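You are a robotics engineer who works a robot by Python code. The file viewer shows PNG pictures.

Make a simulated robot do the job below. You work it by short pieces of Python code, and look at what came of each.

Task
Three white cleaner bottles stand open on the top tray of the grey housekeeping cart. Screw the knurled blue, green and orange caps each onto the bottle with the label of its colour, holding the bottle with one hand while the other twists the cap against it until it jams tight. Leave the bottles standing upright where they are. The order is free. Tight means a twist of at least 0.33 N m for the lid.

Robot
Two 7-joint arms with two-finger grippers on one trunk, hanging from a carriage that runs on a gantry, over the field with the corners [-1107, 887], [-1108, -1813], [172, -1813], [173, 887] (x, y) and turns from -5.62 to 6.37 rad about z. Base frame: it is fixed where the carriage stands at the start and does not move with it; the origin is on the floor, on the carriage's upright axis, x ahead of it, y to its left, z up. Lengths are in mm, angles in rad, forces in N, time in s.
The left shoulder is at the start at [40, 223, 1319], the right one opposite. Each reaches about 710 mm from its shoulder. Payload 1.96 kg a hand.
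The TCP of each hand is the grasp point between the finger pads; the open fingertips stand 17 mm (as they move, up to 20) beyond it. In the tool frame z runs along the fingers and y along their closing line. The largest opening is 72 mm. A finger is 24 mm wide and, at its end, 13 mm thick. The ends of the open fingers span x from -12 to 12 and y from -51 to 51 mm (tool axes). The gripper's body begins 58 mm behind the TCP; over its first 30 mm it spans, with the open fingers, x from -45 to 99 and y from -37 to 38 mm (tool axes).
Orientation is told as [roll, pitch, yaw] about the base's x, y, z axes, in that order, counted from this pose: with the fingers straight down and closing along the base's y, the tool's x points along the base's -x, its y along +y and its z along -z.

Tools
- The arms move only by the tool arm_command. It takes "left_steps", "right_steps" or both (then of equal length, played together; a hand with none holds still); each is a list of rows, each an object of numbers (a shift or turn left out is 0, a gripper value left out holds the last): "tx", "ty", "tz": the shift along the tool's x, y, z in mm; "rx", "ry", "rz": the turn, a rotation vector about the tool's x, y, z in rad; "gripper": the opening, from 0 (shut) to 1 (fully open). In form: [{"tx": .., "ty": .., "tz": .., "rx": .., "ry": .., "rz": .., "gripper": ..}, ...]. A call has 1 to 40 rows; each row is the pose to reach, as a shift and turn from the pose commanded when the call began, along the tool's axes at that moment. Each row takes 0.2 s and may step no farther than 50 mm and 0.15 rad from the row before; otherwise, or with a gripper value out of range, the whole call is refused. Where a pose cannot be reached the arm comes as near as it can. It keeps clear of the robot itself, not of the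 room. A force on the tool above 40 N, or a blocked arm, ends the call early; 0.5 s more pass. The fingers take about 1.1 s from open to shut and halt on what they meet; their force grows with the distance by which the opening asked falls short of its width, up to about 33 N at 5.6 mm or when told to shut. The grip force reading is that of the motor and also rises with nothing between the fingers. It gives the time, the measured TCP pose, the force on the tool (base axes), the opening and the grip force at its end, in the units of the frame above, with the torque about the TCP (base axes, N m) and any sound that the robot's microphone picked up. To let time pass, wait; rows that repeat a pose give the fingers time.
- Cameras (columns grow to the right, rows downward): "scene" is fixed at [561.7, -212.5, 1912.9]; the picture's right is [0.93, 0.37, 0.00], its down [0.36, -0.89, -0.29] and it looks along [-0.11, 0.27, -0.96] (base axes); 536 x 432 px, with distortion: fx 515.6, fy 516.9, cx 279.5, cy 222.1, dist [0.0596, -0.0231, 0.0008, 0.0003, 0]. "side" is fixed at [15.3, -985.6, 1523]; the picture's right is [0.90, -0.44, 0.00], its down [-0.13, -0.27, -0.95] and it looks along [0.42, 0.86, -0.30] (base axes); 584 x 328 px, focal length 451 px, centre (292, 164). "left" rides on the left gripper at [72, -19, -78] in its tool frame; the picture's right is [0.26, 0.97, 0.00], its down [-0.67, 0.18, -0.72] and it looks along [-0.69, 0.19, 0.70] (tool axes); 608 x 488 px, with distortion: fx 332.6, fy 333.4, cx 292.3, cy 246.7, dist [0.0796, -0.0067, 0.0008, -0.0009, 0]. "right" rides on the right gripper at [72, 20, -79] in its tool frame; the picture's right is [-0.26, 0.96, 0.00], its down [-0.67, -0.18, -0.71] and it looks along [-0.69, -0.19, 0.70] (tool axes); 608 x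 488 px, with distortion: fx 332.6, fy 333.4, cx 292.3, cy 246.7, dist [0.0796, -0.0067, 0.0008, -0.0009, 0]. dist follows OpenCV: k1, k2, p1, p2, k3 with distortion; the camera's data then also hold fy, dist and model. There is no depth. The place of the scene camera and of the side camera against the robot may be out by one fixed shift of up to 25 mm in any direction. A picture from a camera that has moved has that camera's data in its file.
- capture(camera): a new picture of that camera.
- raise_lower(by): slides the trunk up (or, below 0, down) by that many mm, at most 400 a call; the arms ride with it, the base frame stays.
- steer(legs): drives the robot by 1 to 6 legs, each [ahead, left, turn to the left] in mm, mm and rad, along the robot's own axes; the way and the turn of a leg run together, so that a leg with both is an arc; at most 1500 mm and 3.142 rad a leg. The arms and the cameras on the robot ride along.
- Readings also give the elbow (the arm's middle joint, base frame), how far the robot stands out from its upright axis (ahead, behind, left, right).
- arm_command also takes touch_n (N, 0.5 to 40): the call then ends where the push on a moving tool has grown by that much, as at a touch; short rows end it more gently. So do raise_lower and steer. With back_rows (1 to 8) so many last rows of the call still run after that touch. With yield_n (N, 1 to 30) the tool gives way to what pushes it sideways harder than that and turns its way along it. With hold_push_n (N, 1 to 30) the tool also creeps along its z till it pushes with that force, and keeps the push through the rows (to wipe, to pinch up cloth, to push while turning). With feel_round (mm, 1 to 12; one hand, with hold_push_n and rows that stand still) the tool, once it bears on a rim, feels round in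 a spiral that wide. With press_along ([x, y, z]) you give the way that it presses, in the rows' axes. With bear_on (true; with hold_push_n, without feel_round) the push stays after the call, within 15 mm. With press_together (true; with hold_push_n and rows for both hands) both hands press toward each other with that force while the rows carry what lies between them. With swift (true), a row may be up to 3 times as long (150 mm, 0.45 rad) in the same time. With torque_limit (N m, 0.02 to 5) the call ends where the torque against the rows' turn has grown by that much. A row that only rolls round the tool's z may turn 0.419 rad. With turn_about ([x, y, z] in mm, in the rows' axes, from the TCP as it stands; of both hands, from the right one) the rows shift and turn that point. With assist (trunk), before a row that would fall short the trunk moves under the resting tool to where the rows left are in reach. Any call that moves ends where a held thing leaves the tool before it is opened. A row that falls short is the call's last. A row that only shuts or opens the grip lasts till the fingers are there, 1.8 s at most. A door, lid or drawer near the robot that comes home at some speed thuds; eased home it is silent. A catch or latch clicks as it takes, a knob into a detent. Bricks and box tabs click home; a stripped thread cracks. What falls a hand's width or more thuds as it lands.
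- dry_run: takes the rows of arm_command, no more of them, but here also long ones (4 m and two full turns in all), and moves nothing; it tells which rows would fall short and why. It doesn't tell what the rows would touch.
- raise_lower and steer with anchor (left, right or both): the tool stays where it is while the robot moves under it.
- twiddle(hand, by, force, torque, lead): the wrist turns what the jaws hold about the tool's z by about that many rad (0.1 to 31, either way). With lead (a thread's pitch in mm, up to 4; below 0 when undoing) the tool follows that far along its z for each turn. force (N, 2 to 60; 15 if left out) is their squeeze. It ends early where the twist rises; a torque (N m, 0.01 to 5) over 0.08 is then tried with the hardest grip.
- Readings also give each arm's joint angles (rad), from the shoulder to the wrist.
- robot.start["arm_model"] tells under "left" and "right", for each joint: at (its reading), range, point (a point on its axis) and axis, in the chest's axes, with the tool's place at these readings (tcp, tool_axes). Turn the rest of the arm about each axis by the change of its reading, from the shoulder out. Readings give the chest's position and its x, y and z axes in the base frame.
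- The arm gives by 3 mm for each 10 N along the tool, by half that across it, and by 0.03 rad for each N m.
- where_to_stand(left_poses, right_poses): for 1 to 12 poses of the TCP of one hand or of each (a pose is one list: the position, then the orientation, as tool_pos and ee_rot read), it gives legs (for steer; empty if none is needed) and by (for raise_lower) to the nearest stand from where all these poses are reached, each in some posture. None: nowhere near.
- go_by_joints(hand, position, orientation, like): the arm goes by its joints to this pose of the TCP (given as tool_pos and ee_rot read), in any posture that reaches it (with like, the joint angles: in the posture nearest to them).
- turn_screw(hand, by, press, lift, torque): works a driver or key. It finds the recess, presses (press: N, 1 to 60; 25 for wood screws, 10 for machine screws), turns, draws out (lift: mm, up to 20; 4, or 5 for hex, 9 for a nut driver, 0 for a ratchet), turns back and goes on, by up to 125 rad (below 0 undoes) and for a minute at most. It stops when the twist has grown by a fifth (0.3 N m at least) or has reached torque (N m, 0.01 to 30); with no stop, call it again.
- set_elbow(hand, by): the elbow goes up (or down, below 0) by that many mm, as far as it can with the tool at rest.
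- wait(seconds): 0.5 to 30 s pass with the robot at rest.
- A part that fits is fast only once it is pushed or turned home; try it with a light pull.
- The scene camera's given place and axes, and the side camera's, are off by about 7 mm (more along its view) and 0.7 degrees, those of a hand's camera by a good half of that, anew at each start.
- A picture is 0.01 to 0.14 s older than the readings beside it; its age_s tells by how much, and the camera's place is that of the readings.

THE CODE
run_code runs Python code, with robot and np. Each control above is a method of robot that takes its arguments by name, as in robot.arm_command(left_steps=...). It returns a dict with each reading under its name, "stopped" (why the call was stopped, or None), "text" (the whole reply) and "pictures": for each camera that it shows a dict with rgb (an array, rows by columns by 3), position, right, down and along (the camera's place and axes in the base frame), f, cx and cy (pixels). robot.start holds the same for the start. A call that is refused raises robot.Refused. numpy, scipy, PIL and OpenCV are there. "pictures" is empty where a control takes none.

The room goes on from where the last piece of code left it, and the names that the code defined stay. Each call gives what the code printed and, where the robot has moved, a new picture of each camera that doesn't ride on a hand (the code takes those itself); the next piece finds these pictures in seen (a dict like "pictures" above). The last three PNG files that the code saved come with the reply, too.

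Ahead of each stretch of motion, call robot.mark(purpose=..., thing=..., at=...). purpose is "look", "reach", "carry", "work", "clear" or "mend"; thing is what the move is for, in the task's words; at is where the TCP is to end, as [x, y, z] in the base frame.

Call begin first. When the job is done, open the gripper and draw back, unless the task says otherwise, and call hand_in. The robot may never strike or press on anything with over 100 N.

Request:
begin()

```text
The code runs in /workdir/runs/start0.
time_s: 0.0
left_tool_pos: [410.9, 164.6, 1358.1]
left_ee_rot: [0.001, -0.001, 0.0]
left_ft_force: [0.0, 0.4, 0.2]
left_torque: [0.0, 0.0, 0.01]
left_gripper_width: 72.1
left_grip_force: 0.2
left_joint angles: [2.819, 0.002, 0.311, 1.454, 0.476, -1.356, -0.173]
left_elbow: [148.7, 213.8, 1555.8]
right_tool_pos: [281.8, -132.1, 1293.7]
right_ee_rot: [0.0, 0.001, 0.0]
right_ft_force: [0.1, -0.2, 0.1]
right_torque: [0.01, 0.0, 0.03]
right_gripper_width: 72.1
right_grip_force: 0.0
right_joint angles: [2.791, 0.461, 1.037, 2.126, 1.056, -0.948, 0.051]
right_elbow: [139.0, -316.4, 1544.1]
trunk travel left (down, up): [-722.0, 118.0]
robot x, y, heading: [-1.4, 1.3, -0.003]
stands out: [456.0, 94.0, 277.0, 384.0]
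chest position: [-0.7, 1.1, 1319.0]
chest axes: [[1.0, 0.0, 0.0], [0.0, 1.0, 0.0], [0.0, 0.0, 1.0]]
at 0 s; pictures: scene, side
```

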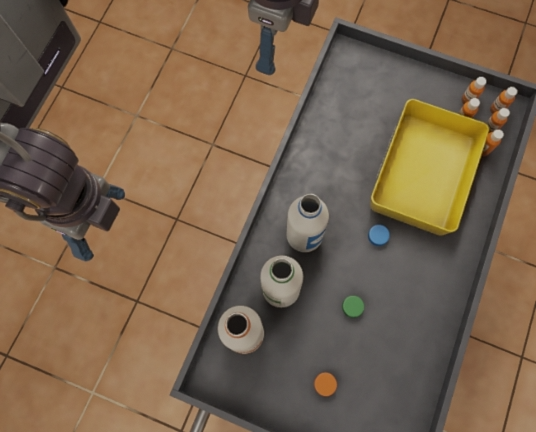

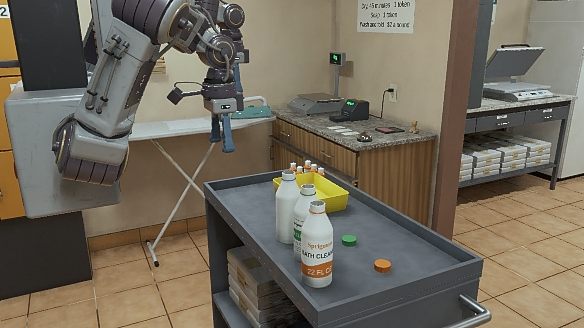

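```python
import json, cv2
from PIL import Image
s=robot.start
print(s.keys())
for k,v in s.items():
    if k not in('pictures','text'): print(k,v)
for k,p in s['pictures'].items():
    print(k,{a:b for a,b in p.items() if a!='rgb'})
def save(img,name,crop=None,z=3):
    if crop is not None:
        x0,y0,x1,y1=crop; img=img[y0:y1,x0:x1]
    img=cv2.resize(img,None,fx=z,fy=z,interpolation=cv2.INTER_CUBIC)
    Image.fromarray(img).save(name)
save(s['pictures']['scene']['rgb'],'a.png',(190,170,430,420),4)
save(s['pictures']['side']['rgb'],'b.png',(230,140,430,310),5)
```

```text
dict_keys(['stopped', 'text', 'time_s', 'left_tool_pos', 'left_ee_rot', 'left_ft_force', 'left_torque', 'left_gripper_width', 'left_grip_force', 'left_joint angles', 'left_elbow', 'right_tool_pos', 'right_ee_rot', 'right_ft_force', 'right_torque', 'right_gripper_width', 'right_grip_force', 'right_joint angles', 'right_elbow', 'trunk travel left (down, up)', 'robot x, y, heading', 'stands out', 'chest position', 'chest axes', 'pictures', 'arm_model'])
stopped None
time_s 0.0
left_tool_pos [410.9, 164.6, 1358.1]
left_ee_rot [0.001, -0.001, 0.0]
left_ft_force [0.0, 0.4, 0.2]
left_torque [0.0, 0.0, 0.01]
left_gripper_width 72.1
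left_grip_force 0.2
left_joint angles [2.819, 0.002, 0.311, 1.454, 0.476, -1.356, -0.173]
left_elbow [148.7, 213.8, 1555.8]
right_tool_pos [281.8, -132.1, 1293.7]
right_ee_rot [0.0, 0.001, 0.0]
right_ft_force [0.1, -0.2, 0.1]
right_torque [0.01, 0.0, 0.03]
right_gripper_width 72.1
right_grip_force 0.0
right_joint angles [2.791, 0.461, 1.037, 2.126, 1.056, -0.948, 0.051]
right_elbow [139.0, -316.4, 1544.1]
trunk travel left (down, up) [-722.0, 118.0]
robot x, y, heading [-1.4, 1.3, -0.003]
stands out [456.0, 94.0, 277.0, 384.0]
chest position [-0.7, 1.1, 1319.0]
chest axes [[1.0, 0.0, 0.0], [0.0, 1.0, 0.0], [0.0, 0.0, 1.0]]
arm_model {'left': {'at': [2.81871, 0.00087, 0.3098, 1.45368, 0.47613, -1.35647, -0.17244], 'range': [[-1.15192, 2.96706], [-0.40143, 2.56563], [-2.56563, 2.56563], [0.03491, 2.51327], [-1.46608, 1.46608], [-2.00713, 2.00713], [-3.00197, 3.00197]], 'point': [[40.0, 157.9, 0.0], [40.0, 222.7, 0.0], [64.8, 222.8, 74.2], [147.8, 214.5, 238.8], [344.2, 153.7, 227.3], [411.0, 165.3, 212.6], [411.0, 165.3, 157.6]], 'axis': [[0.0, -1.0, 0.0], [-0.9483, 0.0, 0.3174], [-0.3174, -0.0009, -0.9483], [0.2889, 0.9524, -0.0976], [0.2096, 0.0365, 0.9771], [0.1714, -0.9852, 0.0001], [0.0, 0.0001, 1.0]], 'slides': [False, False, False, False, False, False, False], 'tcp': [411.0, 165.3, 39.6], 'tool_axes': [[-1.0, 0.0001, 0.0], [0.0001, 1.0, -0.0001], [0.0, -0.0001, -1.0]]}, 'right': {'at': [2.79043, 0.46077, 1.03707, 2.12633, 1.0561, -0.94789, 0.05096], 'range': [[-1.15192, 2.96706], [-0.40143, 2.56563], [-2.56563, 2.56563], [0.03491, 2.51327], [-1.46608, 1.46608], [-2.00713, 2.00713], [-3.00197, 3.00197]], 'point': [[40.0, -157.9, 0.0], [40.0, -222.7, 0.0], [64.1, -257.4, 65.8], [137.2, -317.1, 224.3], [225.9, -134.9, 188.3], [282.2, -132.0, 147.8], [282.1, -132.0, 92.8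]], 'axis': [[0.0, -1.0, 0.0], [0.939, 0.0, -0.344], [0.3081, -0.4447, 0.841], [-0.7305, 0.4557, 0.5086], [-0.5832, -0.0288, -0.8118], [0.0504, -0.9987, -0.0007], [-0.0006, 0.0007, -1.0]], 'slides': [False, False, False, False, False, False, False], 'tcp': [282.1, -131.9, -25.2], 'tool_axes': [[-1.0, 0.0006, 0.0006], [0.0006, 1.0, 0.0007], [-0.0006, 0.0007, -1.0]]}}
scene {'position': array([ 561.7, -212.5, 1912.9]), 'right': array([0.9272, 0.3745, 0.    ]), 'down': array([ 0.3583, -0.887 , -0.2913]), 'along': array([-0.1091,  0.2701, -0.9566]), 'f': 515.6, 'cx': 279.5, 'cy': 222.1, 'fy': 516.9, 'dist': array([ 0.0596, -0.0231,  0.0008,  0.0003,  0.    ]), 'model': 'radial', 'age_s': 0.133}
right {'position': array([ 210.6, -113.2, 1371.8]), 'right': array([2.633e-01, 9.647e-01, 5.000e-04]), 'down': array([ 0.6744, -0.1845,  0.715 ]), 'along': array([ 0.6899, -0.1879, -0.6992]), 'f': 332.6, 'cx': 292.3, 'cy': 246.7, 'fy': 333.4, 'dist': array([ 0.0796, -0.0067,  0.0008, -0.0009,  0.    ]), 'model': 'radial', 'age_s': 0.108}
left {'position': array([ 339.3,  145.7, 1436. ]), 'right': array([-0.2608,  0.9654, -0.0012]), 'down': array([0.6749, 0.1831, 0.7149]), 'along': array([ 0.6904,  0.1857, -0.6993]), 'f': 332.6, 'cx': 292.3, 'cy': 246.7, 'fy': 333.4, 'dist': array([ 0.0796, -0.0067,  0.0008, -0.0009,  0.    ]), 'model': 'radial', 'age_s': 0.13}
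side {'position': array([  15.3, -985.6, 1523. ]), 'right': array([ 0.898 , -0.4399,  0.    ]), 'down': array([-0.1322, -0.2698, -0.9538]), 'along': array([ 0.4196,  0.8565, -0.3004]), 'f': 450.6, 'cx': 292.0, 'cy': 164.0, 'age_s': 0.124}
at 0 s; pictures: a.png, b.png
```

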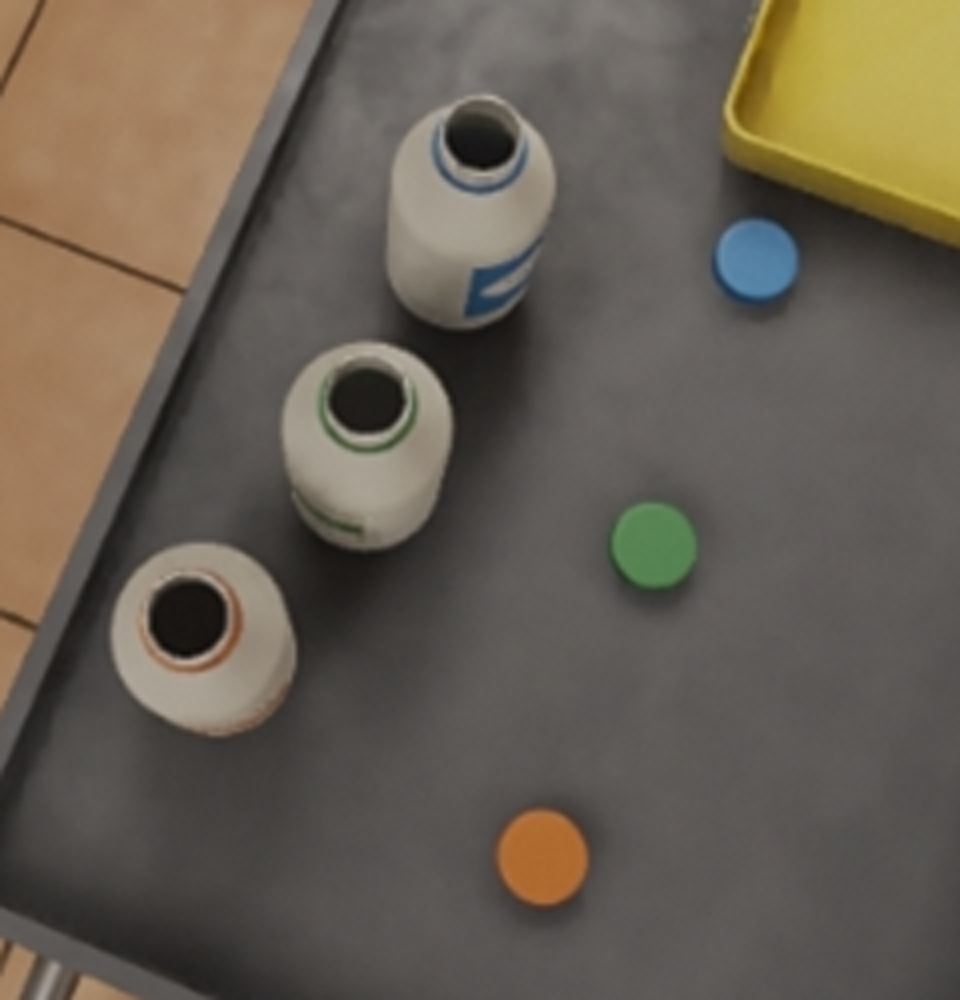

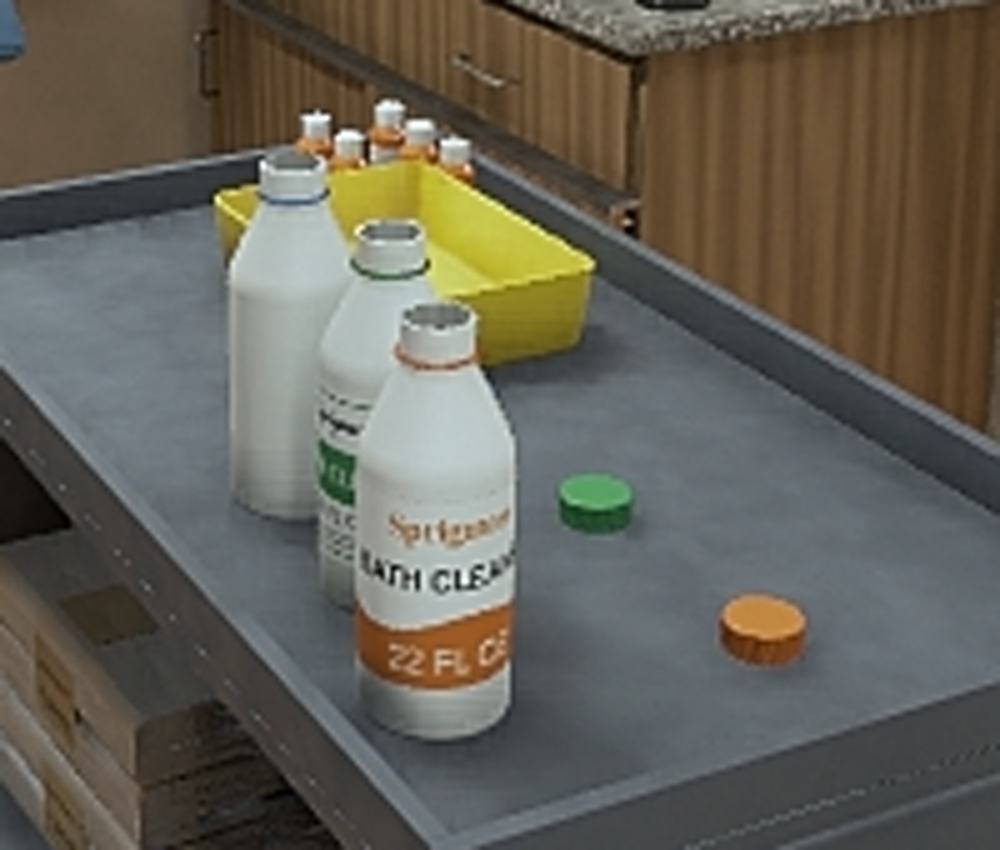

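```python
from scipy.spatial.transform import Rotation as Rot
from scipy.optimize import least_squares
np.set_printoptions(precision=3,suppress=True)
def KD(p):
    K=np.array([[p['f'],0,p['cx']],[0,p.get('fy',p['f']),p['cy']],[0,0,1.]])
    return K,np.array(p.get('dist',np.zeros(5)),float)
def RC(p): return np.array([p['right'],p['down'],p['along']],float)
def ray(p,uv):
    K,D=KD(p)
    x=cv2.undistortPoints(np.array([[uv]],float),K,D)[0,0]
    d=RC(p).T@np.array([x[0],x[1],1.]); return np.array(p['position'],float),d/np.linalg.norm(d)
def proj(p,X):
    K,D=KD(p); X=np.atleast_2d(np.array(X,float))
    Xc=(X-p['position'])@RC(p).T
    return cv2.projectPoints(Xc,np.zeros(3),np.zeros(3),K,D)[0][:,0]
def tri(*rs):
    A=np.zeros((3,3));b=np.zeros(3)
    for o,d in rs:
        M=np.eye(3)-np.outer(d,d);A+=M;b+=M@o
    X=np.linalg.solve(A,b)
    return X,[float(np.linalg.norm(np.cross(X-o,d))) for o,d in rs]
def onz(p,uv,z):
    o,d=ray(p,uv); return o+d*(z-o[2])/d[2]
P0=s['pictures']; sc=P0['scene']; sd=P0['side']
fa=lambda u,v:(190+(u+.5)/4-.5,170+(v+.5)/4-.5)
fb=lambda u,v:(230+(u+.5)/5-.5,140+(v+.5)/5-.5)
for n,a,b in [('blue mouth',(482,133),(293,160)),('green mouth',(368,395),(391,232)),('or mouth',(187,616),(439,316)),('gcap',(655,543),(596,491)),('ocap',(543,857),(763,615))]:
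    print(n,tri(ray(sc,fa(*a)),ray(sd,fb(*b))))
for n,a,b in [('c1',(172,394),(318,311)),('c2',(336,18),(204,183))]:
    print(n,tri(ray(sc,a),ray(sd,b)))
save(P0['left']['rgb'],'a.png',None,2);save(P0['right']['rgb'],'b.png',None,2);save(sd['rgb'],'c.png',None,2.5)
```

```text
blue mouth (array([ 509.064,   51.62 , 1140.491]), [2.775025206497584, 2.775025206497827])
green mouth (array([ 506.951,  -62.749, 1137.597]), [3.5574090152174813, 3.5574090152174582])
or mouth (array([ 476.234, -164.878, 1136.309]), [4.264493527287971, 4.264493527288034])
gcap (array([643.869, -43.606, 957.121]), [6.308337721610402, 6.308337721610241])
ocap (array([ 644.403, -191.754,  956.07 ]), [7.201690178233873, 7.201690178234084])
c1 (array([ 401.663, -304.935,  965.653]), [5.178570343105222, 5.178570343105281])
c2 (array([398.438, 518.852, 974.146]), [2.7231915889809977, 2.7231915889811953])
at 0 s; pictures: a.png, b.png, c.png
```

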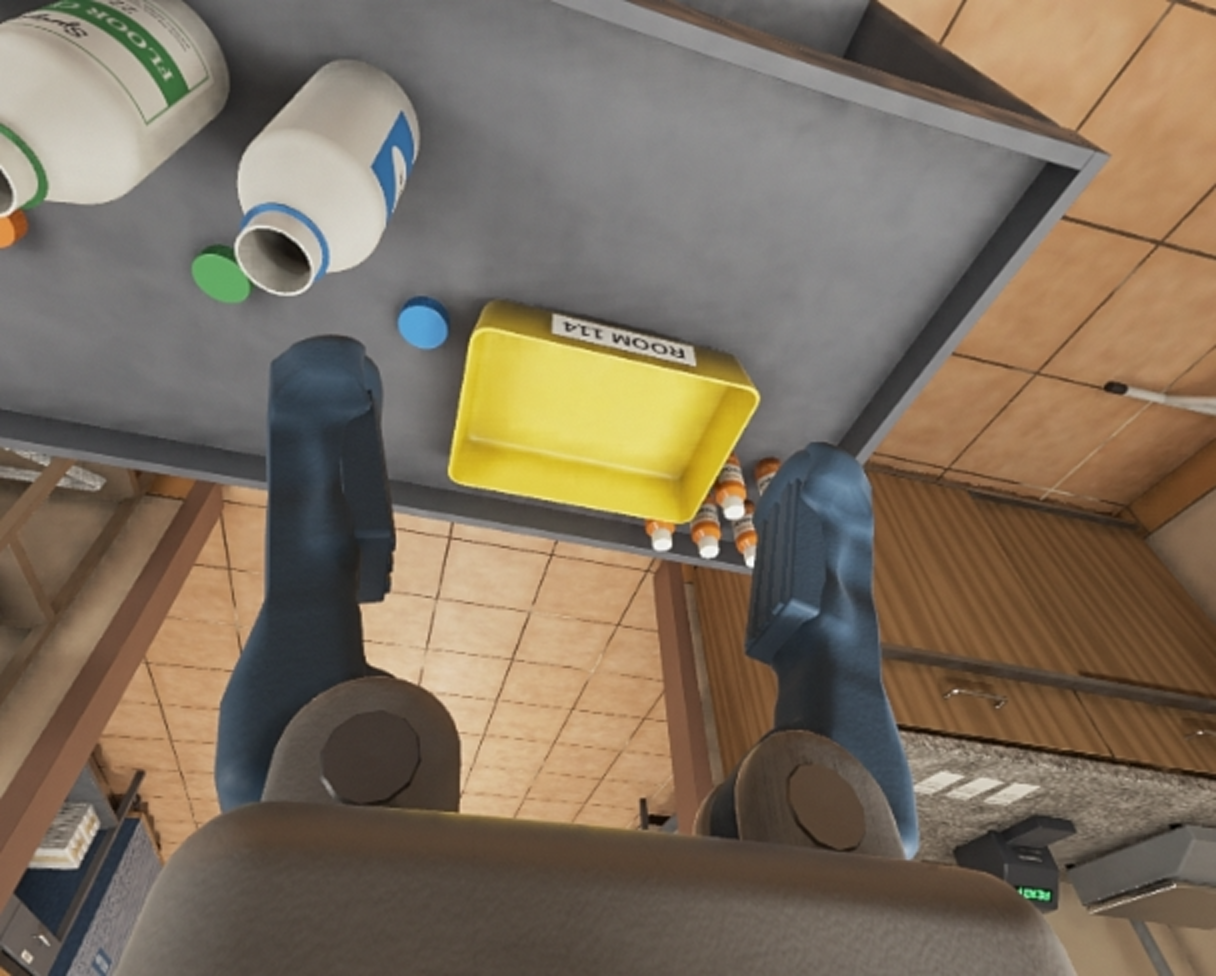

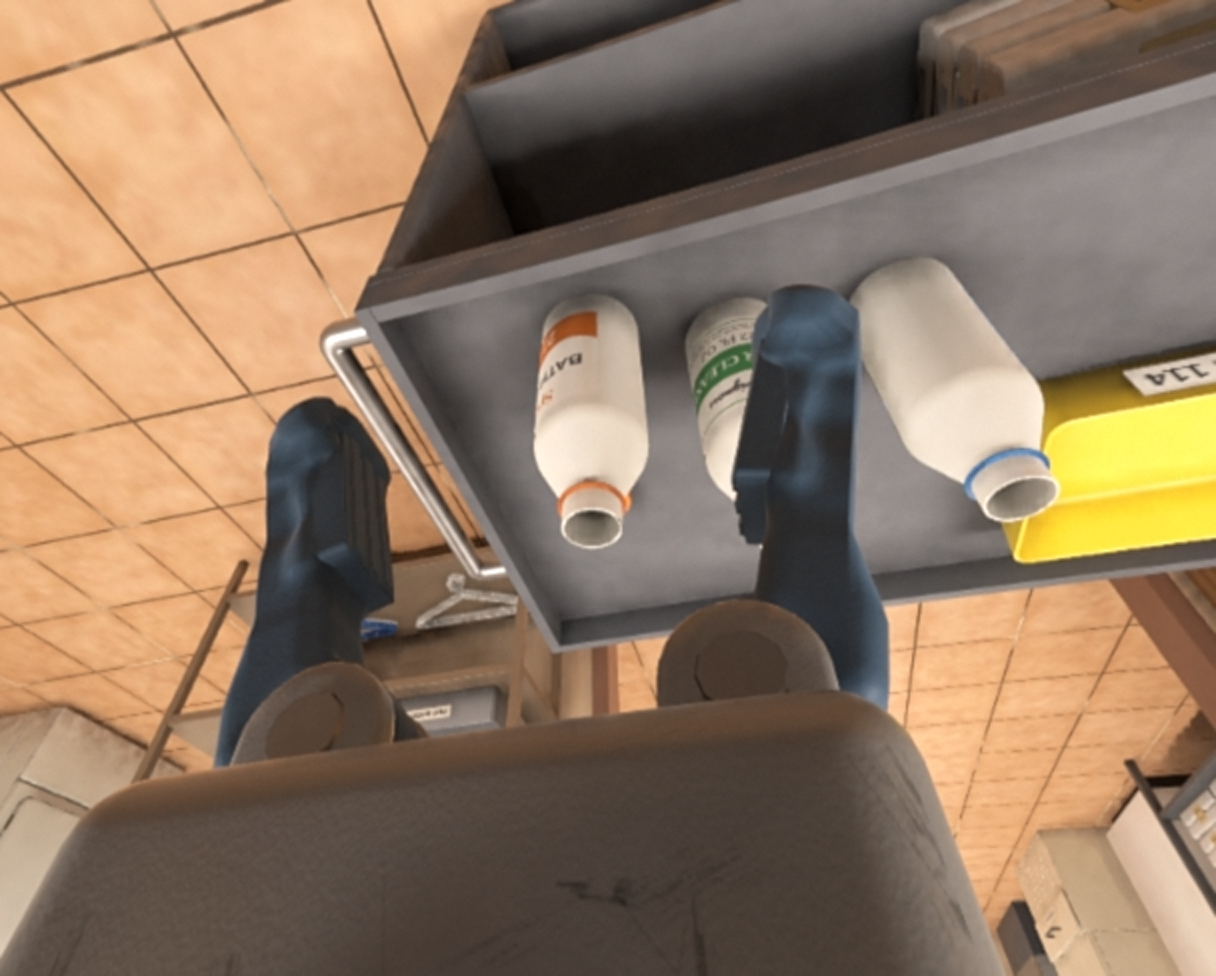

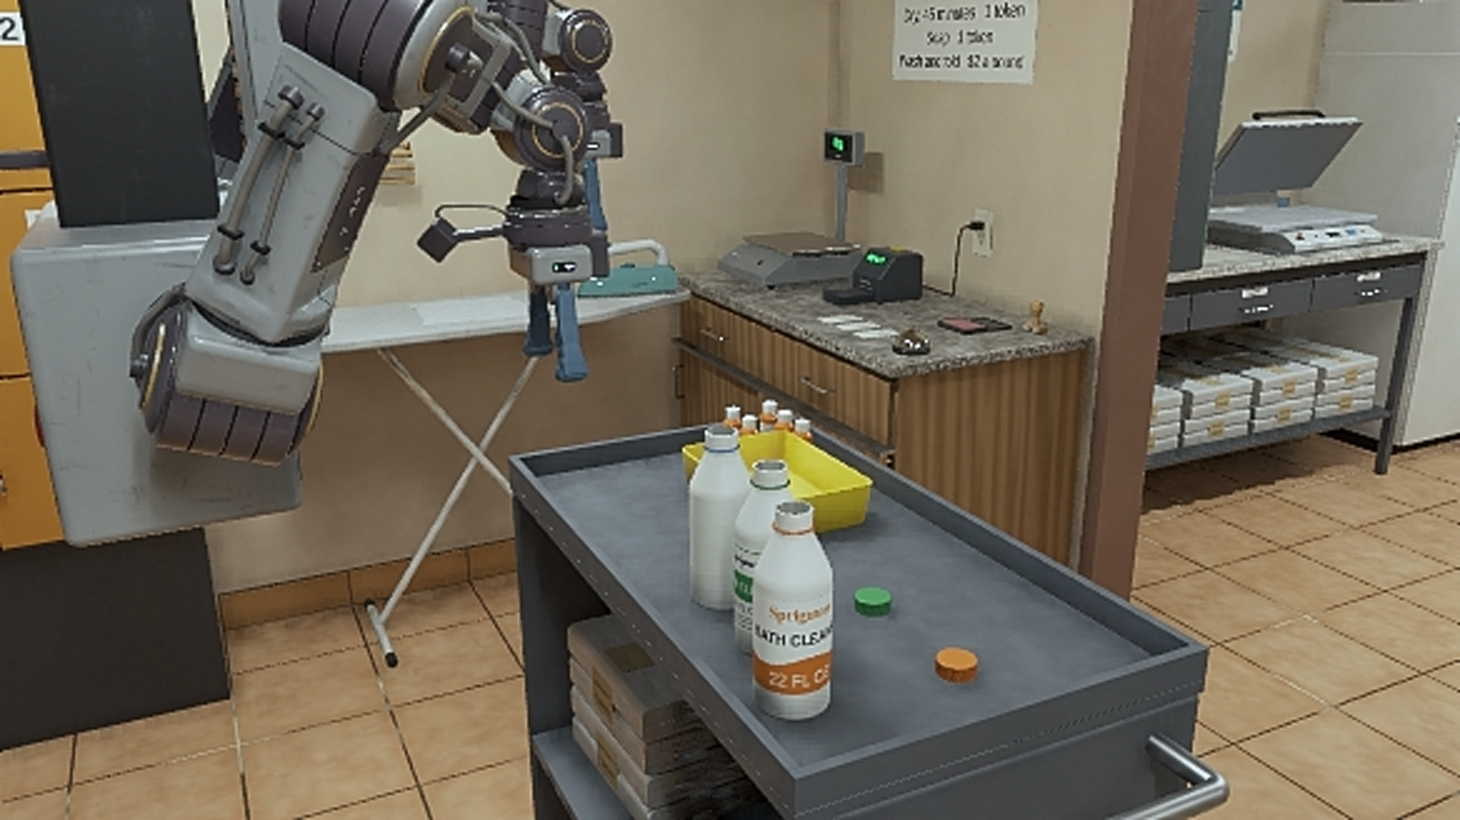

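```python
L0=P0['left'];R0=P0['right']
save(L0['rgb'],'a.png',(0,0,250,200),5)
save(R0['rgb'],'b.png',(250,110,550,290),5)
fl=lambda u,v:((u+.5)/2-.5,(v+.5)/2-.5)
print('blue',tri(ray(L0,fl(277,259)),ray(R0,fl(1021,499))))
print('blue',tri(ray(L0,fl(277,259)),ray(R0,fl(1021,499)),ray(sc,fa(482,133)),ray(sd,fb(293,160))))
print('or',tri(ray(R0,fl(592,528)),ray(sc,fa(187,616)),ray(sd,fb(439,316))))
```

```text
blue (array([ 530.413,   42.068, 1117.728]), [2.90323888190259, 2.9032388819027375])
blue (array([ 511.314,   45.666, 1138.965]), [8.289381068697823, 13.977120330358192, 8.871132844387079, 2.8911669023303395])
or (array([ 472.775, -171.995, 1137.696]), [8.746994427567188, 9.32771591917757, 3.883153152399823])
at 0 s; pictures: a.png, b.png
```

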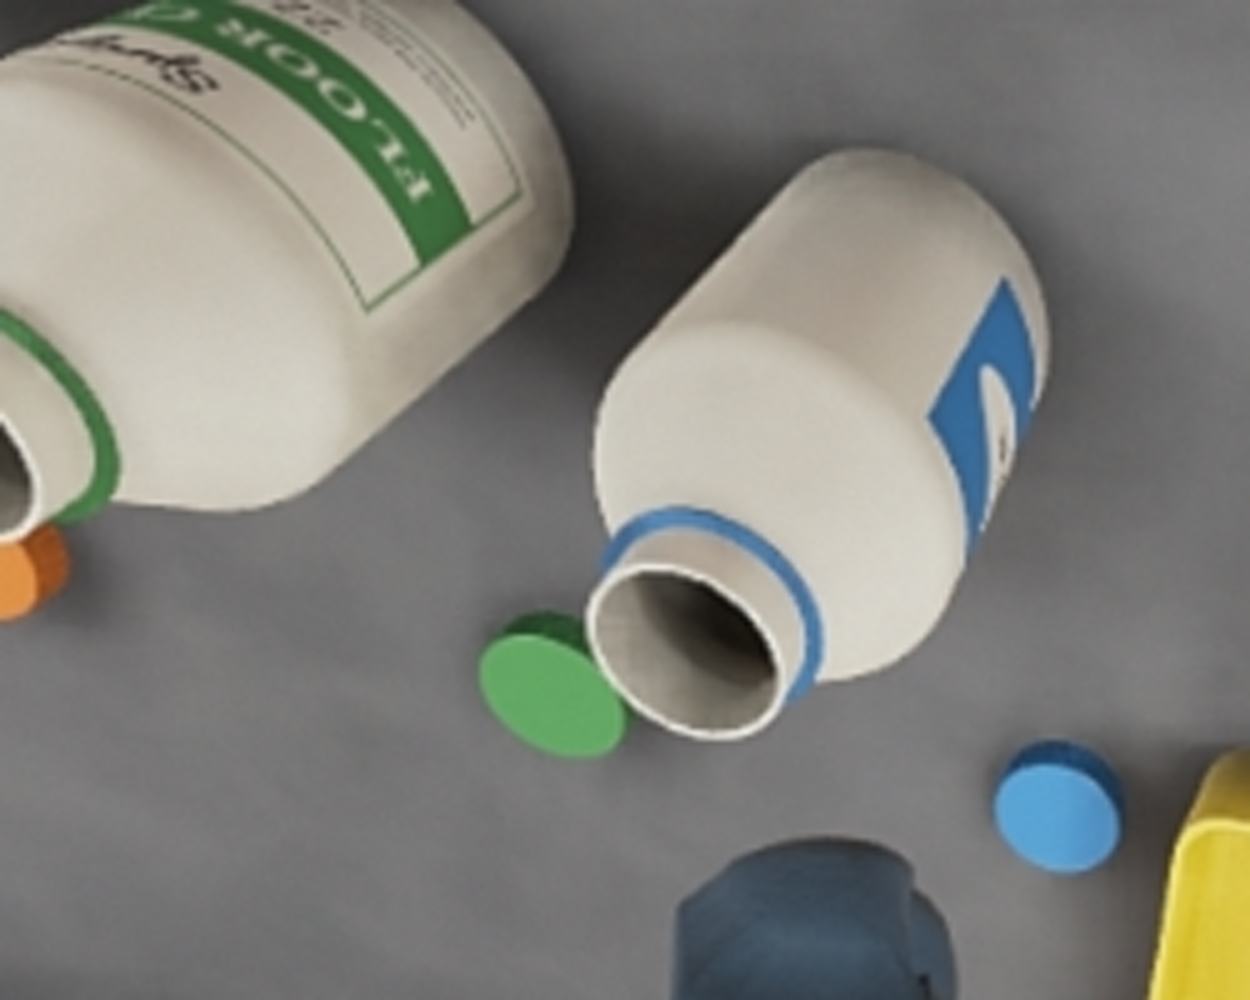

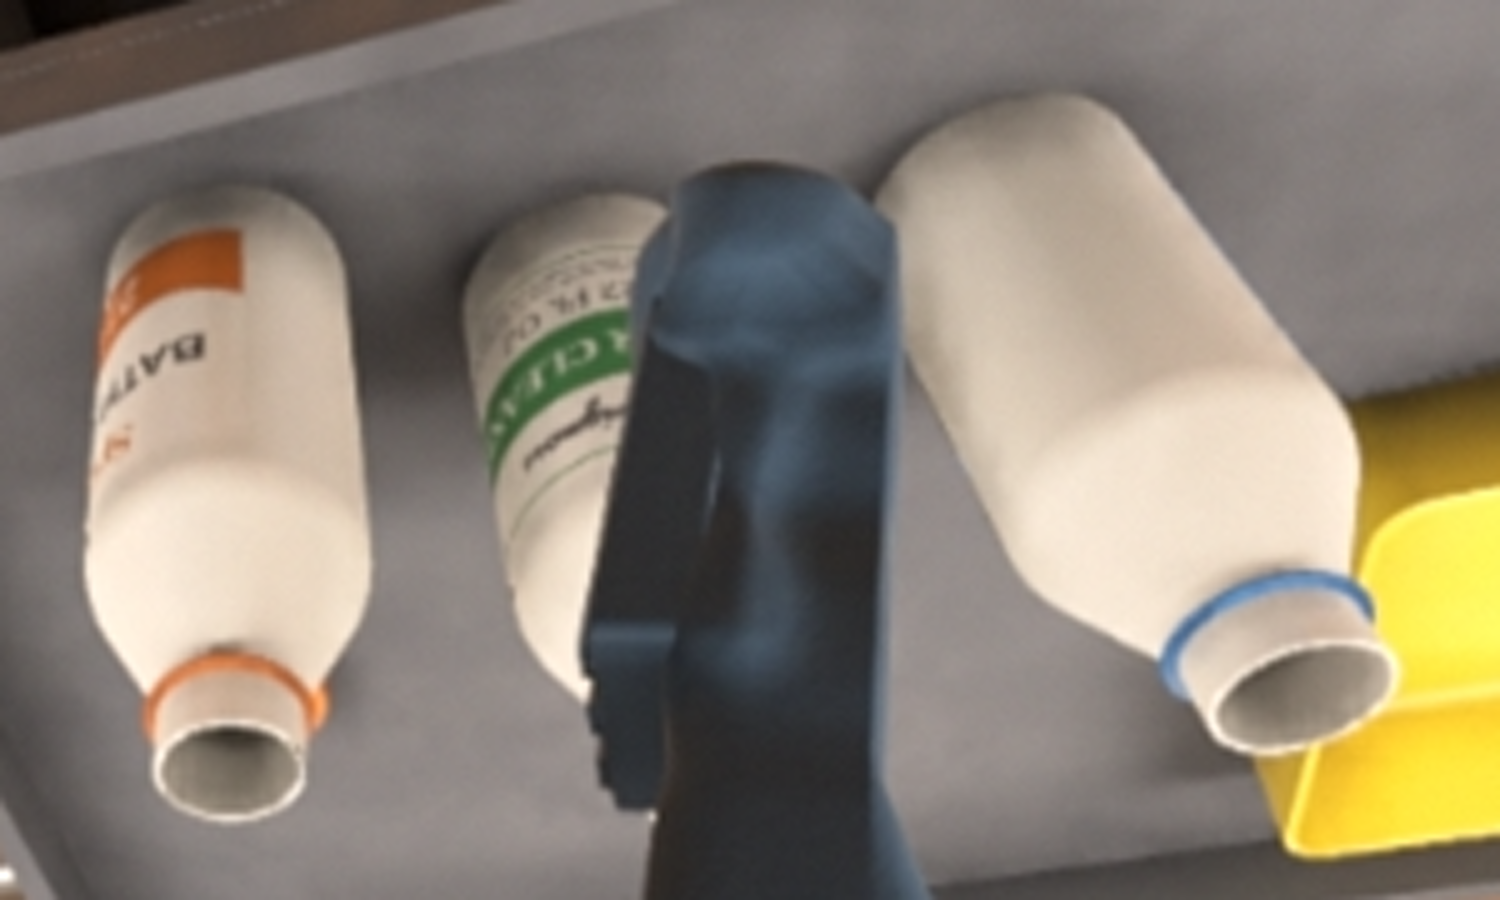

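```python
def tile(items,name,z=8,r=25,cols=4):
    ims=[]
    for it in items:
        p,(u,v)=it[:2]
        u=int(round(u));v=int(round(v))
        im=cv2.copyMakeBorder(p['rgb'],r,r,r,r,cv2.BORDER_CONSTANT)[v:v+2*r,u:u+2*r]
        im=cv2.resize(im,None,fx=z,fy=z,interpolation=cv2.INTER_CUBIC).copy()
        for k in range(-r,r):
            if (u+k)%10==0:
                x=int((k+r+.5)*z); cv2.line(im,(x,0),(x,10),(255,255,0),1); cv2.putText(im,str(u+k),(x-12,22),0,.4,(255,255,0),1)
                for j in range(-r,r):
                    if (v+j)%10==0: cv2.circle(im,(x,int((j+r+.5)*z)),1,(255,255,0),-1)
            if (v+k)%10==0:
                y=int((k+r+.5)*z); cv2.line(im,(0,y),(10,y),(255,255,0),1); cv2.putText(im,str(v+k),(12,y+4),0,.4,(255,255,0),1)
        if len(it)>2:
            for q in it[2]: cv2.drawMarker(im,(int((q[0]-u+r+.5)*z),int((q[1]-v+r+.5)*z)),(255,0,0),cv2.MARKER_CROSS,8,1)
        ims.append(im)
    while len(ims)%cols: ims.append(np.zeros_like(ims[0]))
    Image.fromarray(np.vstack([np.hstack(ims[i:i+cols]) for i in range(0,len(ims),cols)])).save(name)
def tips(t): return [np.array(t)+[0,y,-17] for y in(-43,43)]
tl=tips(s['left_tool_pos']);tr=tips(s['right_tool_pos'])
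print(proj(sc,tl),proj(sc,tr),proj(sd,tl),proj(sd,tr))
tile([(sc,(266,55),proj(sc,tl)),(sc,(80,245),proj(sc,tr)),(sc,(115,190),proj(sc,tr)),(sd,(222,140),proj(sd,tr)),
      (sc,(175,392)),(sd,(318,311)),(R0,(182,157)),(R0,(278,325)),
      (sc,(336,20)),(sd,(206,184)),(L0,(550,78)),(sd,(480,259))],'a.png')
```

```text
[[267.868  76.181]
 [292.96   22.011]] [[ 82.924 263.796]
 [115.048 203.267]] [[241.191  95.569]
 [230.485  91.212]] [[231.977 154.28 ]
 [218.738 144.067]]
at 0 s; pictures: a.png
```

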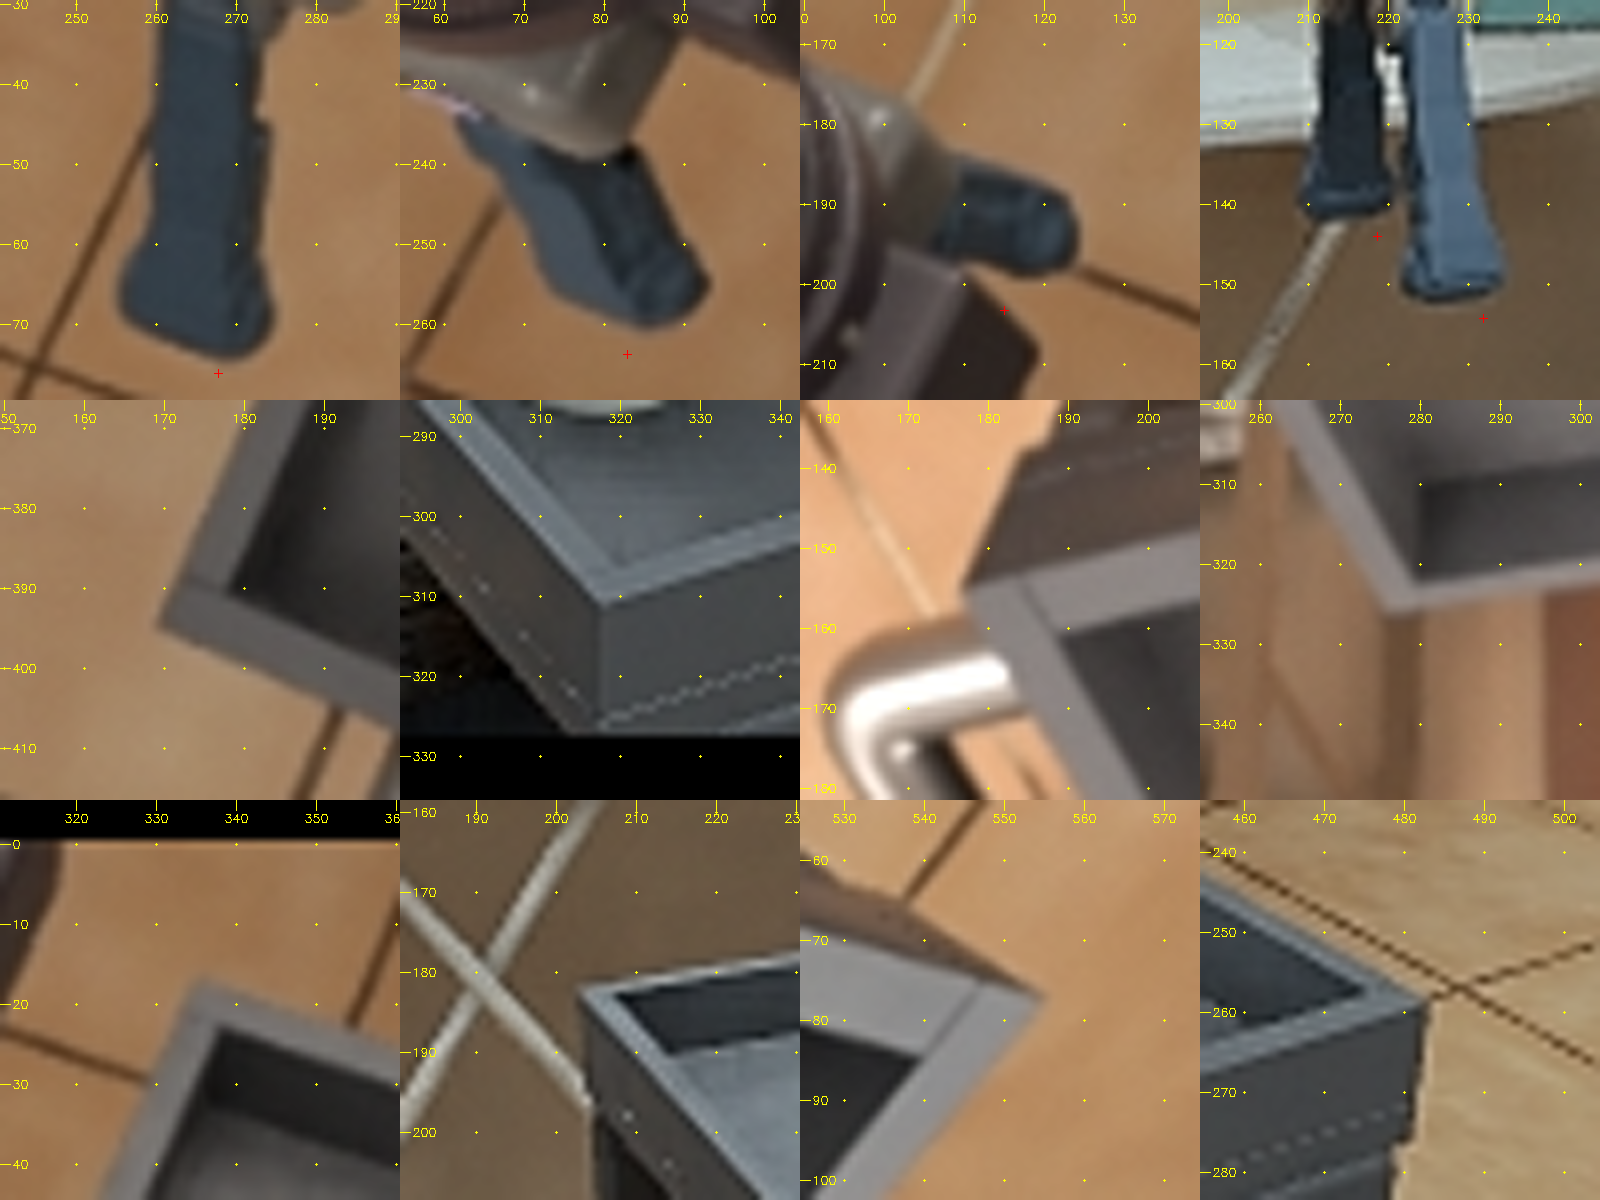

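```python
fL=lambda u,v:((u+.5)/5-.5,(v+.5)/5-.5)
fR=lambda u,v:(250+(u+.5)/5-.5,110+(v+.5)/5-.5)
for k in P0: P0[k]['cam']=k
OBS=[('bm',L0,fL(686,653)),('bm',R0,fR(1300,696)),('bm',sc,fa(482,133)),('bm',sd,fb(293,160)),
('gm',sc,fa(368,395)),('gm',sd,fb(391,232)),
('om',R0,fR(230,772)),('om',sc,fa(187,616)),('om',sd,fb(439,316)),
('bc',L0,fL(1057,818)),('bc',sc,fa(758,258)),
('gc',L0,fL(552,696)),('gc',sc,fa(655,543)),('gc',sd,fb(596,491)),
('oc',sc,fa(543,857)),('oc',sd,fb(763,615)),
('c1',sc,(168.8,394.8)),('c1',sd,(317.8,311)),('c1',R0,(176.6,155.5)),
('c1i',sc,(178,390.5)),('c1i',sd,(319.7,306.5)),('c1i',R0,(188.5,161)),
('c2',sc,(335,16.8)),('c2',sd,(202.8,182)),('c2',L0,(555.3,77)),
('c2i',sc,(338,23)),('c2i',sd,(207.3,183)),('c2i',L0,(539.8,85.2)),
('c3',sd,(483.3,258.8)),('c3',R0,(276,326.2)),('c3i',sd,(475.5,257.5)),('c3i',R0,(279.8,322.2)),
('tl0',sc,(265.3,69.5)),('tr0',sd,(228.3,150.6)),('tr1',sd,(215,141)),('tr0',sc,(84,255))]
FIX={'tl0':(tl[0],3),'tr0':(tr[0],3),'tr1':(tr[1],3)}
CAMS=['scene','side','left','right']
def corr(p,C):
    c=C[p['cam']]; q=dict(p); R=RC(p)
    q['position']=np.array(p['position'])+R.T@c[:3]+(C['shift'] if p['cam'] in('scene','side') else 0)
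    R2=Rot.from_rotvec(c[3:]).as_matrix()@R
    q['right'],q['down'],q['along']=R2; return q
def BA(OBS,FIX,extra=None,verbose=True):
    names=sorted({o[0] for o in OBS})
    X0=[]
    for n in names:
        rs=[ray(o[1],o[2]) for o in OBS if o[0]==n]
        X0.append(FIX[n][0] if n in FIX else tri(*rs)[0])
    def unpack(x):
        C={k:np.r_[x[6*i:6*i+3],x[6*i+3:6*i+6]*1e-3] for i,k in enumerate(CAMS)};C['shift']=x[24:27]
        return C,dict(zip(names,x[27:].reshape(-1,3)))
    def res(x):
        C,X=unpack(x); r=[]
        for o in OBS:
            sg=o[3] if len(o)>3 else .5
            r+=list((proj(corr(o[1],C),X[o[0]])[0]-o[2]-.5)/sg)
        for k in CAMS:
            a=1 if k in('scene','side') else .55
            r+=list(C[k][:3]/(np.array([4,4,7])*a))+list(C[k][3:]/(.008*a))
        r+=list(C['shift']/12)
        for n in FIX: r+=list((X[n]-FIX[n][0])/FIX[n][1])
        for grp in(['bm','gm','om'],['bc','gc','oc'],['c1','c1i','c2','c2i','c3','c3i']):
            zs=np.array([X[n][2] for n in grp]); r+=list((zs-zs.mean())/.3)
        if extra: r+=list(extra(C,X))
        return np.array(r)
    o=least_squares(res,np.r_[np.zeros(27),np.ravel(X0)])
    C,X=unpack(o.x); cov=np.linalg.inv(o.jac.T@o.jac); sdv=np.sqrt(np.diag(cov))
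    if verbose:
        print('cost',o.cost,len(o.fun)-len(o.x))
        for k in C: print(k,C[k][:3],C[k][3:]*1e3)
        for i,n in enumerate(names): print(n,X[n].round(1),sdv[27+3*i:30+3*i].round(1))
        print([(ob[0],ob[1]['cam'],o.fun[2*i:2*i+2].round(1)) for i,ob in enumerate(OBS) if np.abs(o.fun[2*i:2*i+2]).max()>1.5])
    return C,X
C,X=BA(OBS,FIX)
```

```text
cost 15.156777416443969 48
scene [ -0.319   0.196 -12.996] [11.147 -5.7   -3.131]
side [-0.275  3.51   5.84 ] [ 2.84  -2.914 -4.872]
left [ 0.456 -4.15  -3.444] [-5.825 -2.062 -1.757]
right [ 2.93   2.133 -5.475] [ 3.033 -4.021 -2.293]
shift [ 2.941 -5.683  0.742] []
bc [655.4  94.4 949.5] [3.  2.2 3.3]
bm [ 518.7   43.5 1130.8] [2.  1.7 2.1]
c1 [ 404.  -323.6  966.8] [1.9 2.4 3.1]
c1i [ 415.6 -311.8  966.8] [1.9 2.3 3.1]
c2 [407.5 514.5 966.8] [2.5 4.7 3.1]
c2i [419.6 503.2 966.8] [2.5 4.6 3.1]
c3 [ 864.3 -323.7  966.8] [4.5 3.  3.1]
c3i [ 851.6 -310.8  966.8] [4.4 2.9 3.1]
gc [654.5 -55.7 949.6] [2.9 2.  3.3]
gm [ 515.1  -73.8 1130.7] [2.  1.8 2.1]
oc [ 653.7 -205.5  949.6] [2.9 2.2 3.3]
om [ 482.8 -178.2 1130.7] [1.9 1.7 2.1]
tl0 [ 413.   120.9 1340.2] [1.8 2.1 2.7]
tr0 [ 283.5 -177.7 1277. ] [1.6 1.9 1.8]
tr1 [ 283.   -89.6 1276.2] [1.8 2.9 1.9]
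[]
at 0 s; pictures: none, as the robot has not moved
```

```python
def circ(c,r,z,n=72):
    t=np.linspace(0,2*np.pi,n); return np.c_[c[0]+r*np.cos(t),c[1]+r*np.sin(t),np.full(n,z)]
def overlay(p,curves,name,crop=None,z=4,ret=False):
    img=p['rgb']
    x0,y0,x1,y1=crop or (0,0,img.shape[1],img.shape[0])
    im=cv2.resize(img[y0:y1,x0:x1],None,fx=z,fy=z,interpolation=cv2.INTER_CUBIC).copy()
    q=corr(p,C)
    for c in curves:
        for u,v in proj(q,c):
            if abs(u)<5000 and abs(v)<5000: cv2.circle(im,(int((u-x0)*z),int((v-y0)*z)),1,(255,0,0),-1)
    if ret: return im
    Image.fromarray(im).save(name)
zt=933
cur=[]
for n in('bm','gm','om'):
    m=X[n]; cur+=[circ(m,17,m[2]),circ(m,20,m[2]-18),circ(m,34,m[2]-65),circ(m,34,zt+5)]
for n in('bc','gc','oc'):
    m=X[n]; cur+=[circ(m,20,m[2]),circ(m,20,zt)]
overlay(L0,cur,'a.png',(0,0,250,200),5);overlay(R0,cur,'b.png',(250,110,550,290),5);overlay(sd,cur,'c.png',(260,160,410,300),7)
```

```text
at 0 s; pictures: a.png, b.png, c.png
```

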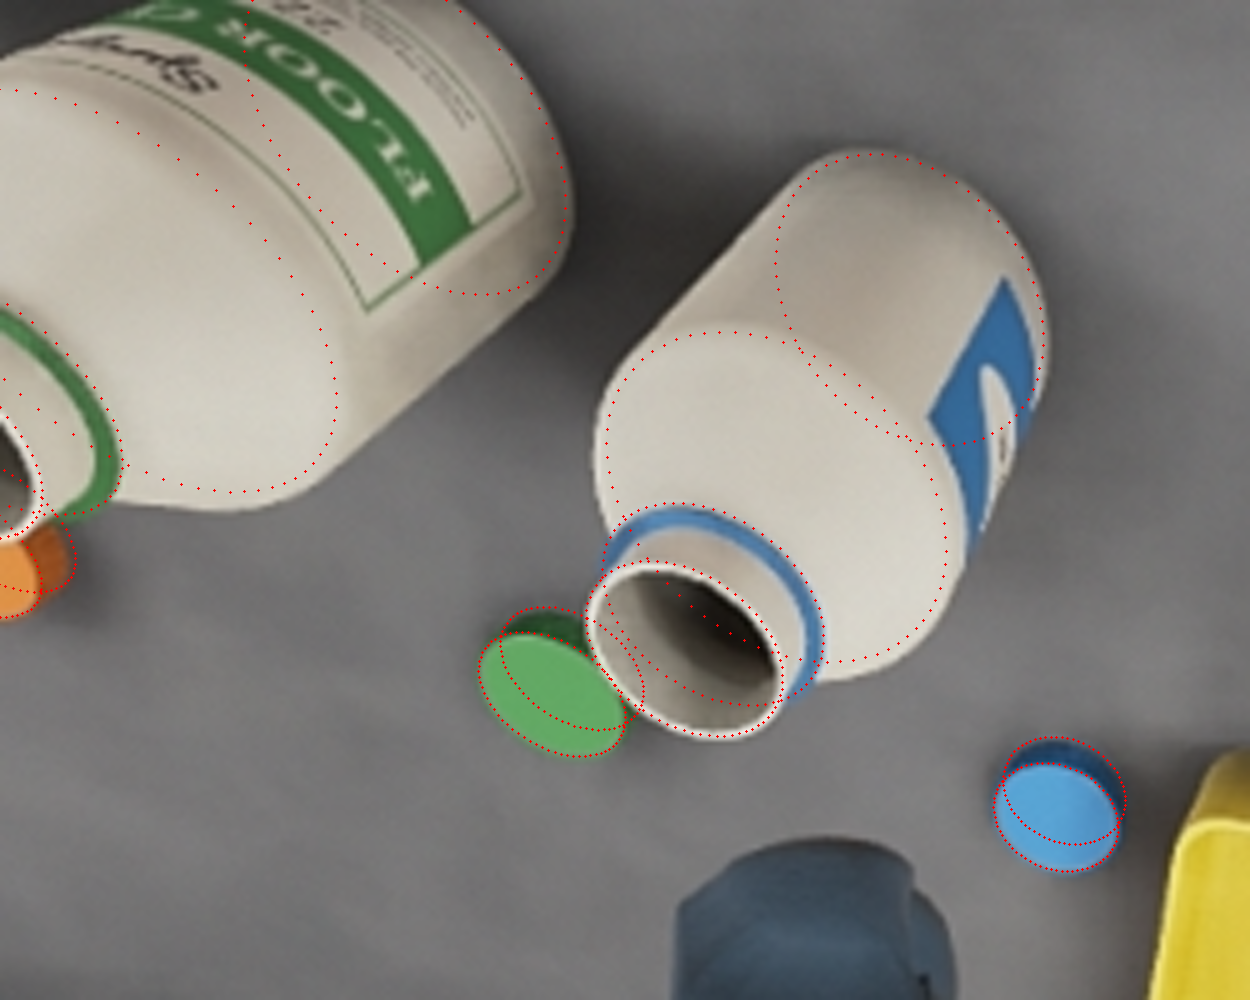

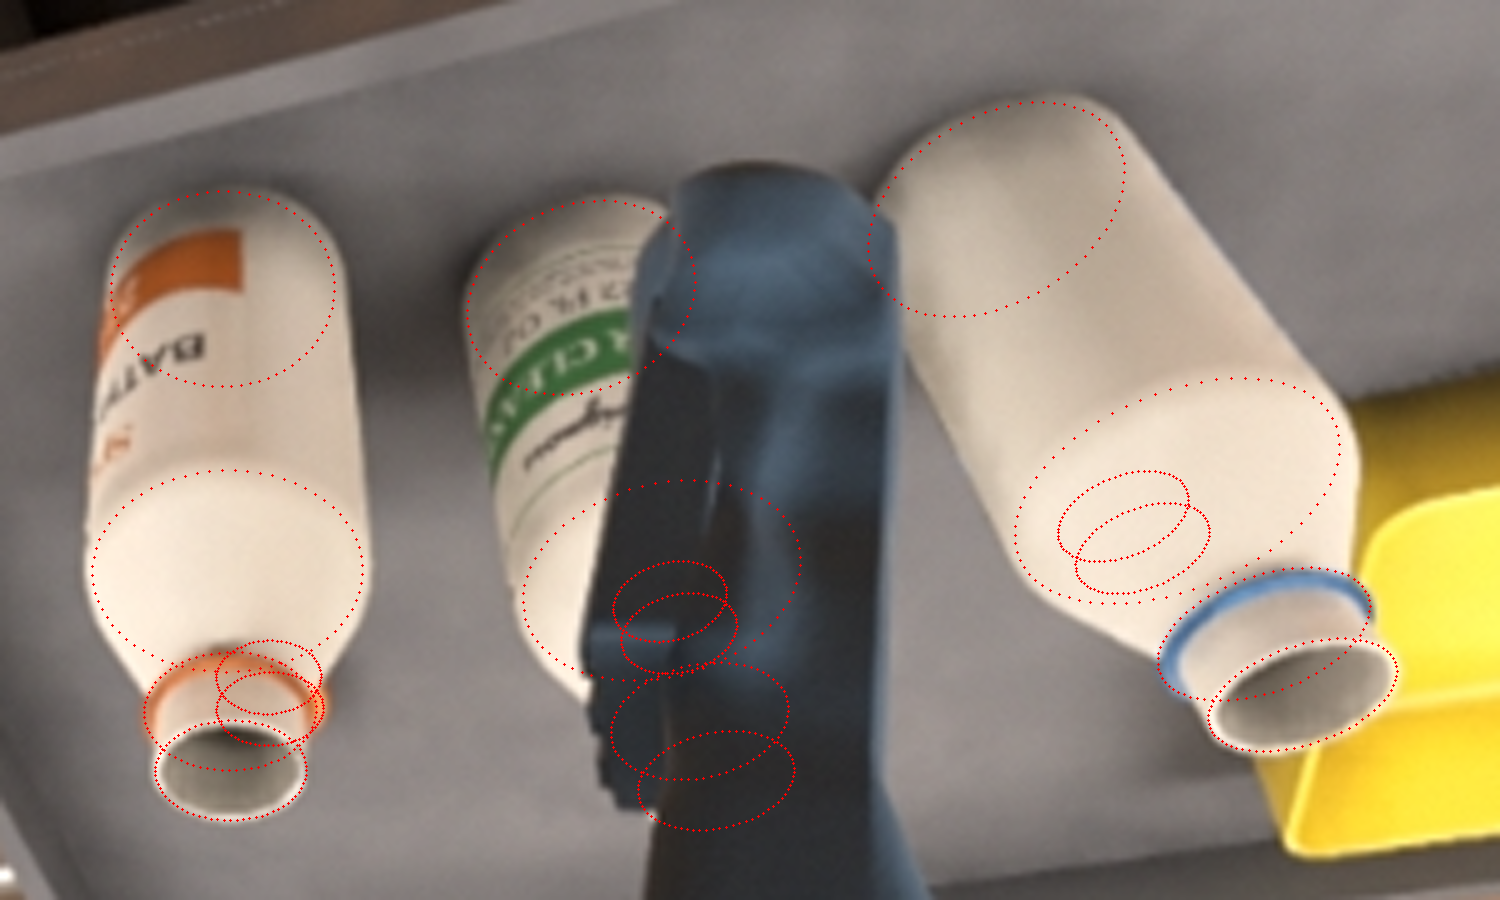

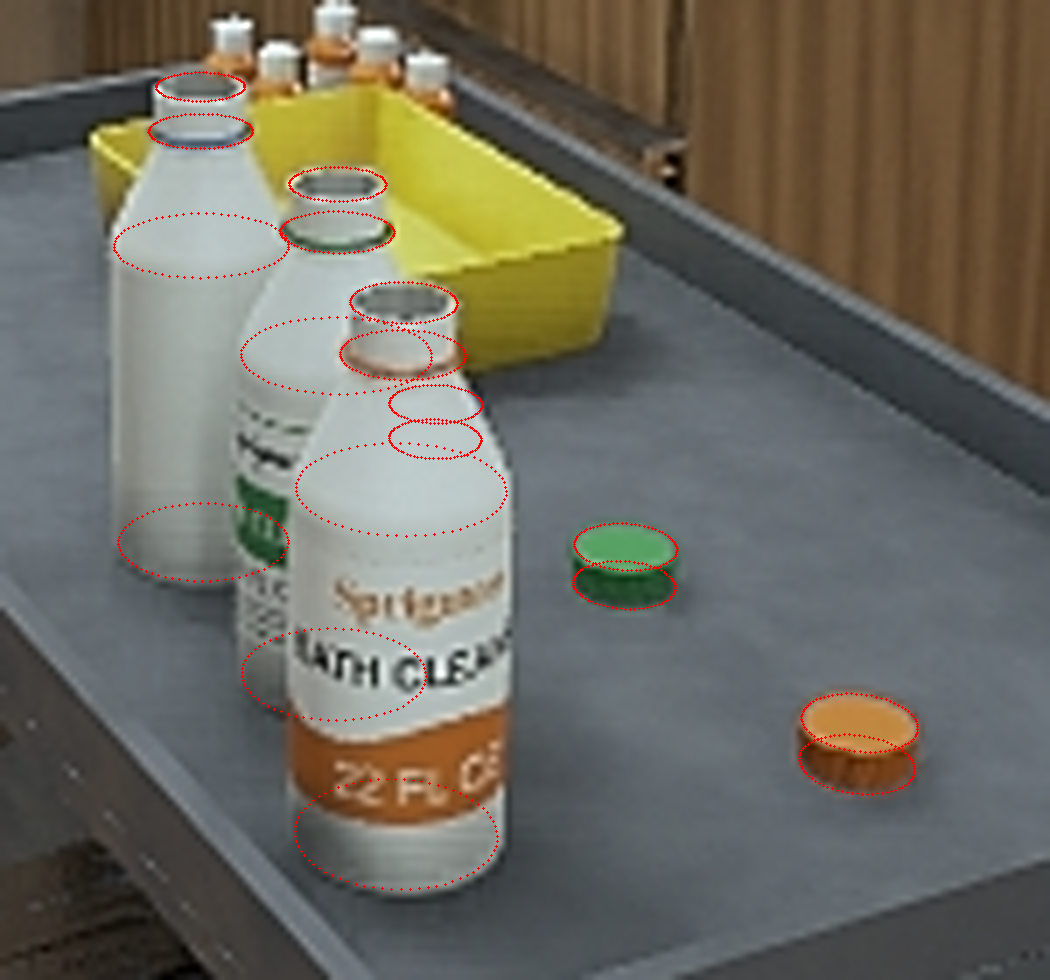

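```python
def gam(im,g=.5): return (255*(im/255.)**g).astype(np.uint8)
Lg=dict(L0);Lg['rgb']=gam(L0['rgb']);Rg=dict(R0);Rg['rgb']=gam(R0['rgb'])
tile([(Lg,(165,235)),(Lg,(405,280)),(Rg,(165,255)),(Rg,(395,210))],'a.png',z=5,r=75,cols=2)
cur=[]
prof=[(17.3,0),(20,-18),(24,-33),(30,-48),(36.3,-65),(36.3,-120),(36.3,-188)]
for n in('bm','om'):
    m=X[n]; cur+=[circ(m,r,m[2]+dz) for r,dz in prof]
overlay(R0,cur,'b.png',(250,110,550,290),5);overlay(sd,cur,'c.png',(265,160,345,295),9)
```

```text
at 0 s; pictures: a.png, b.png, c.png
```

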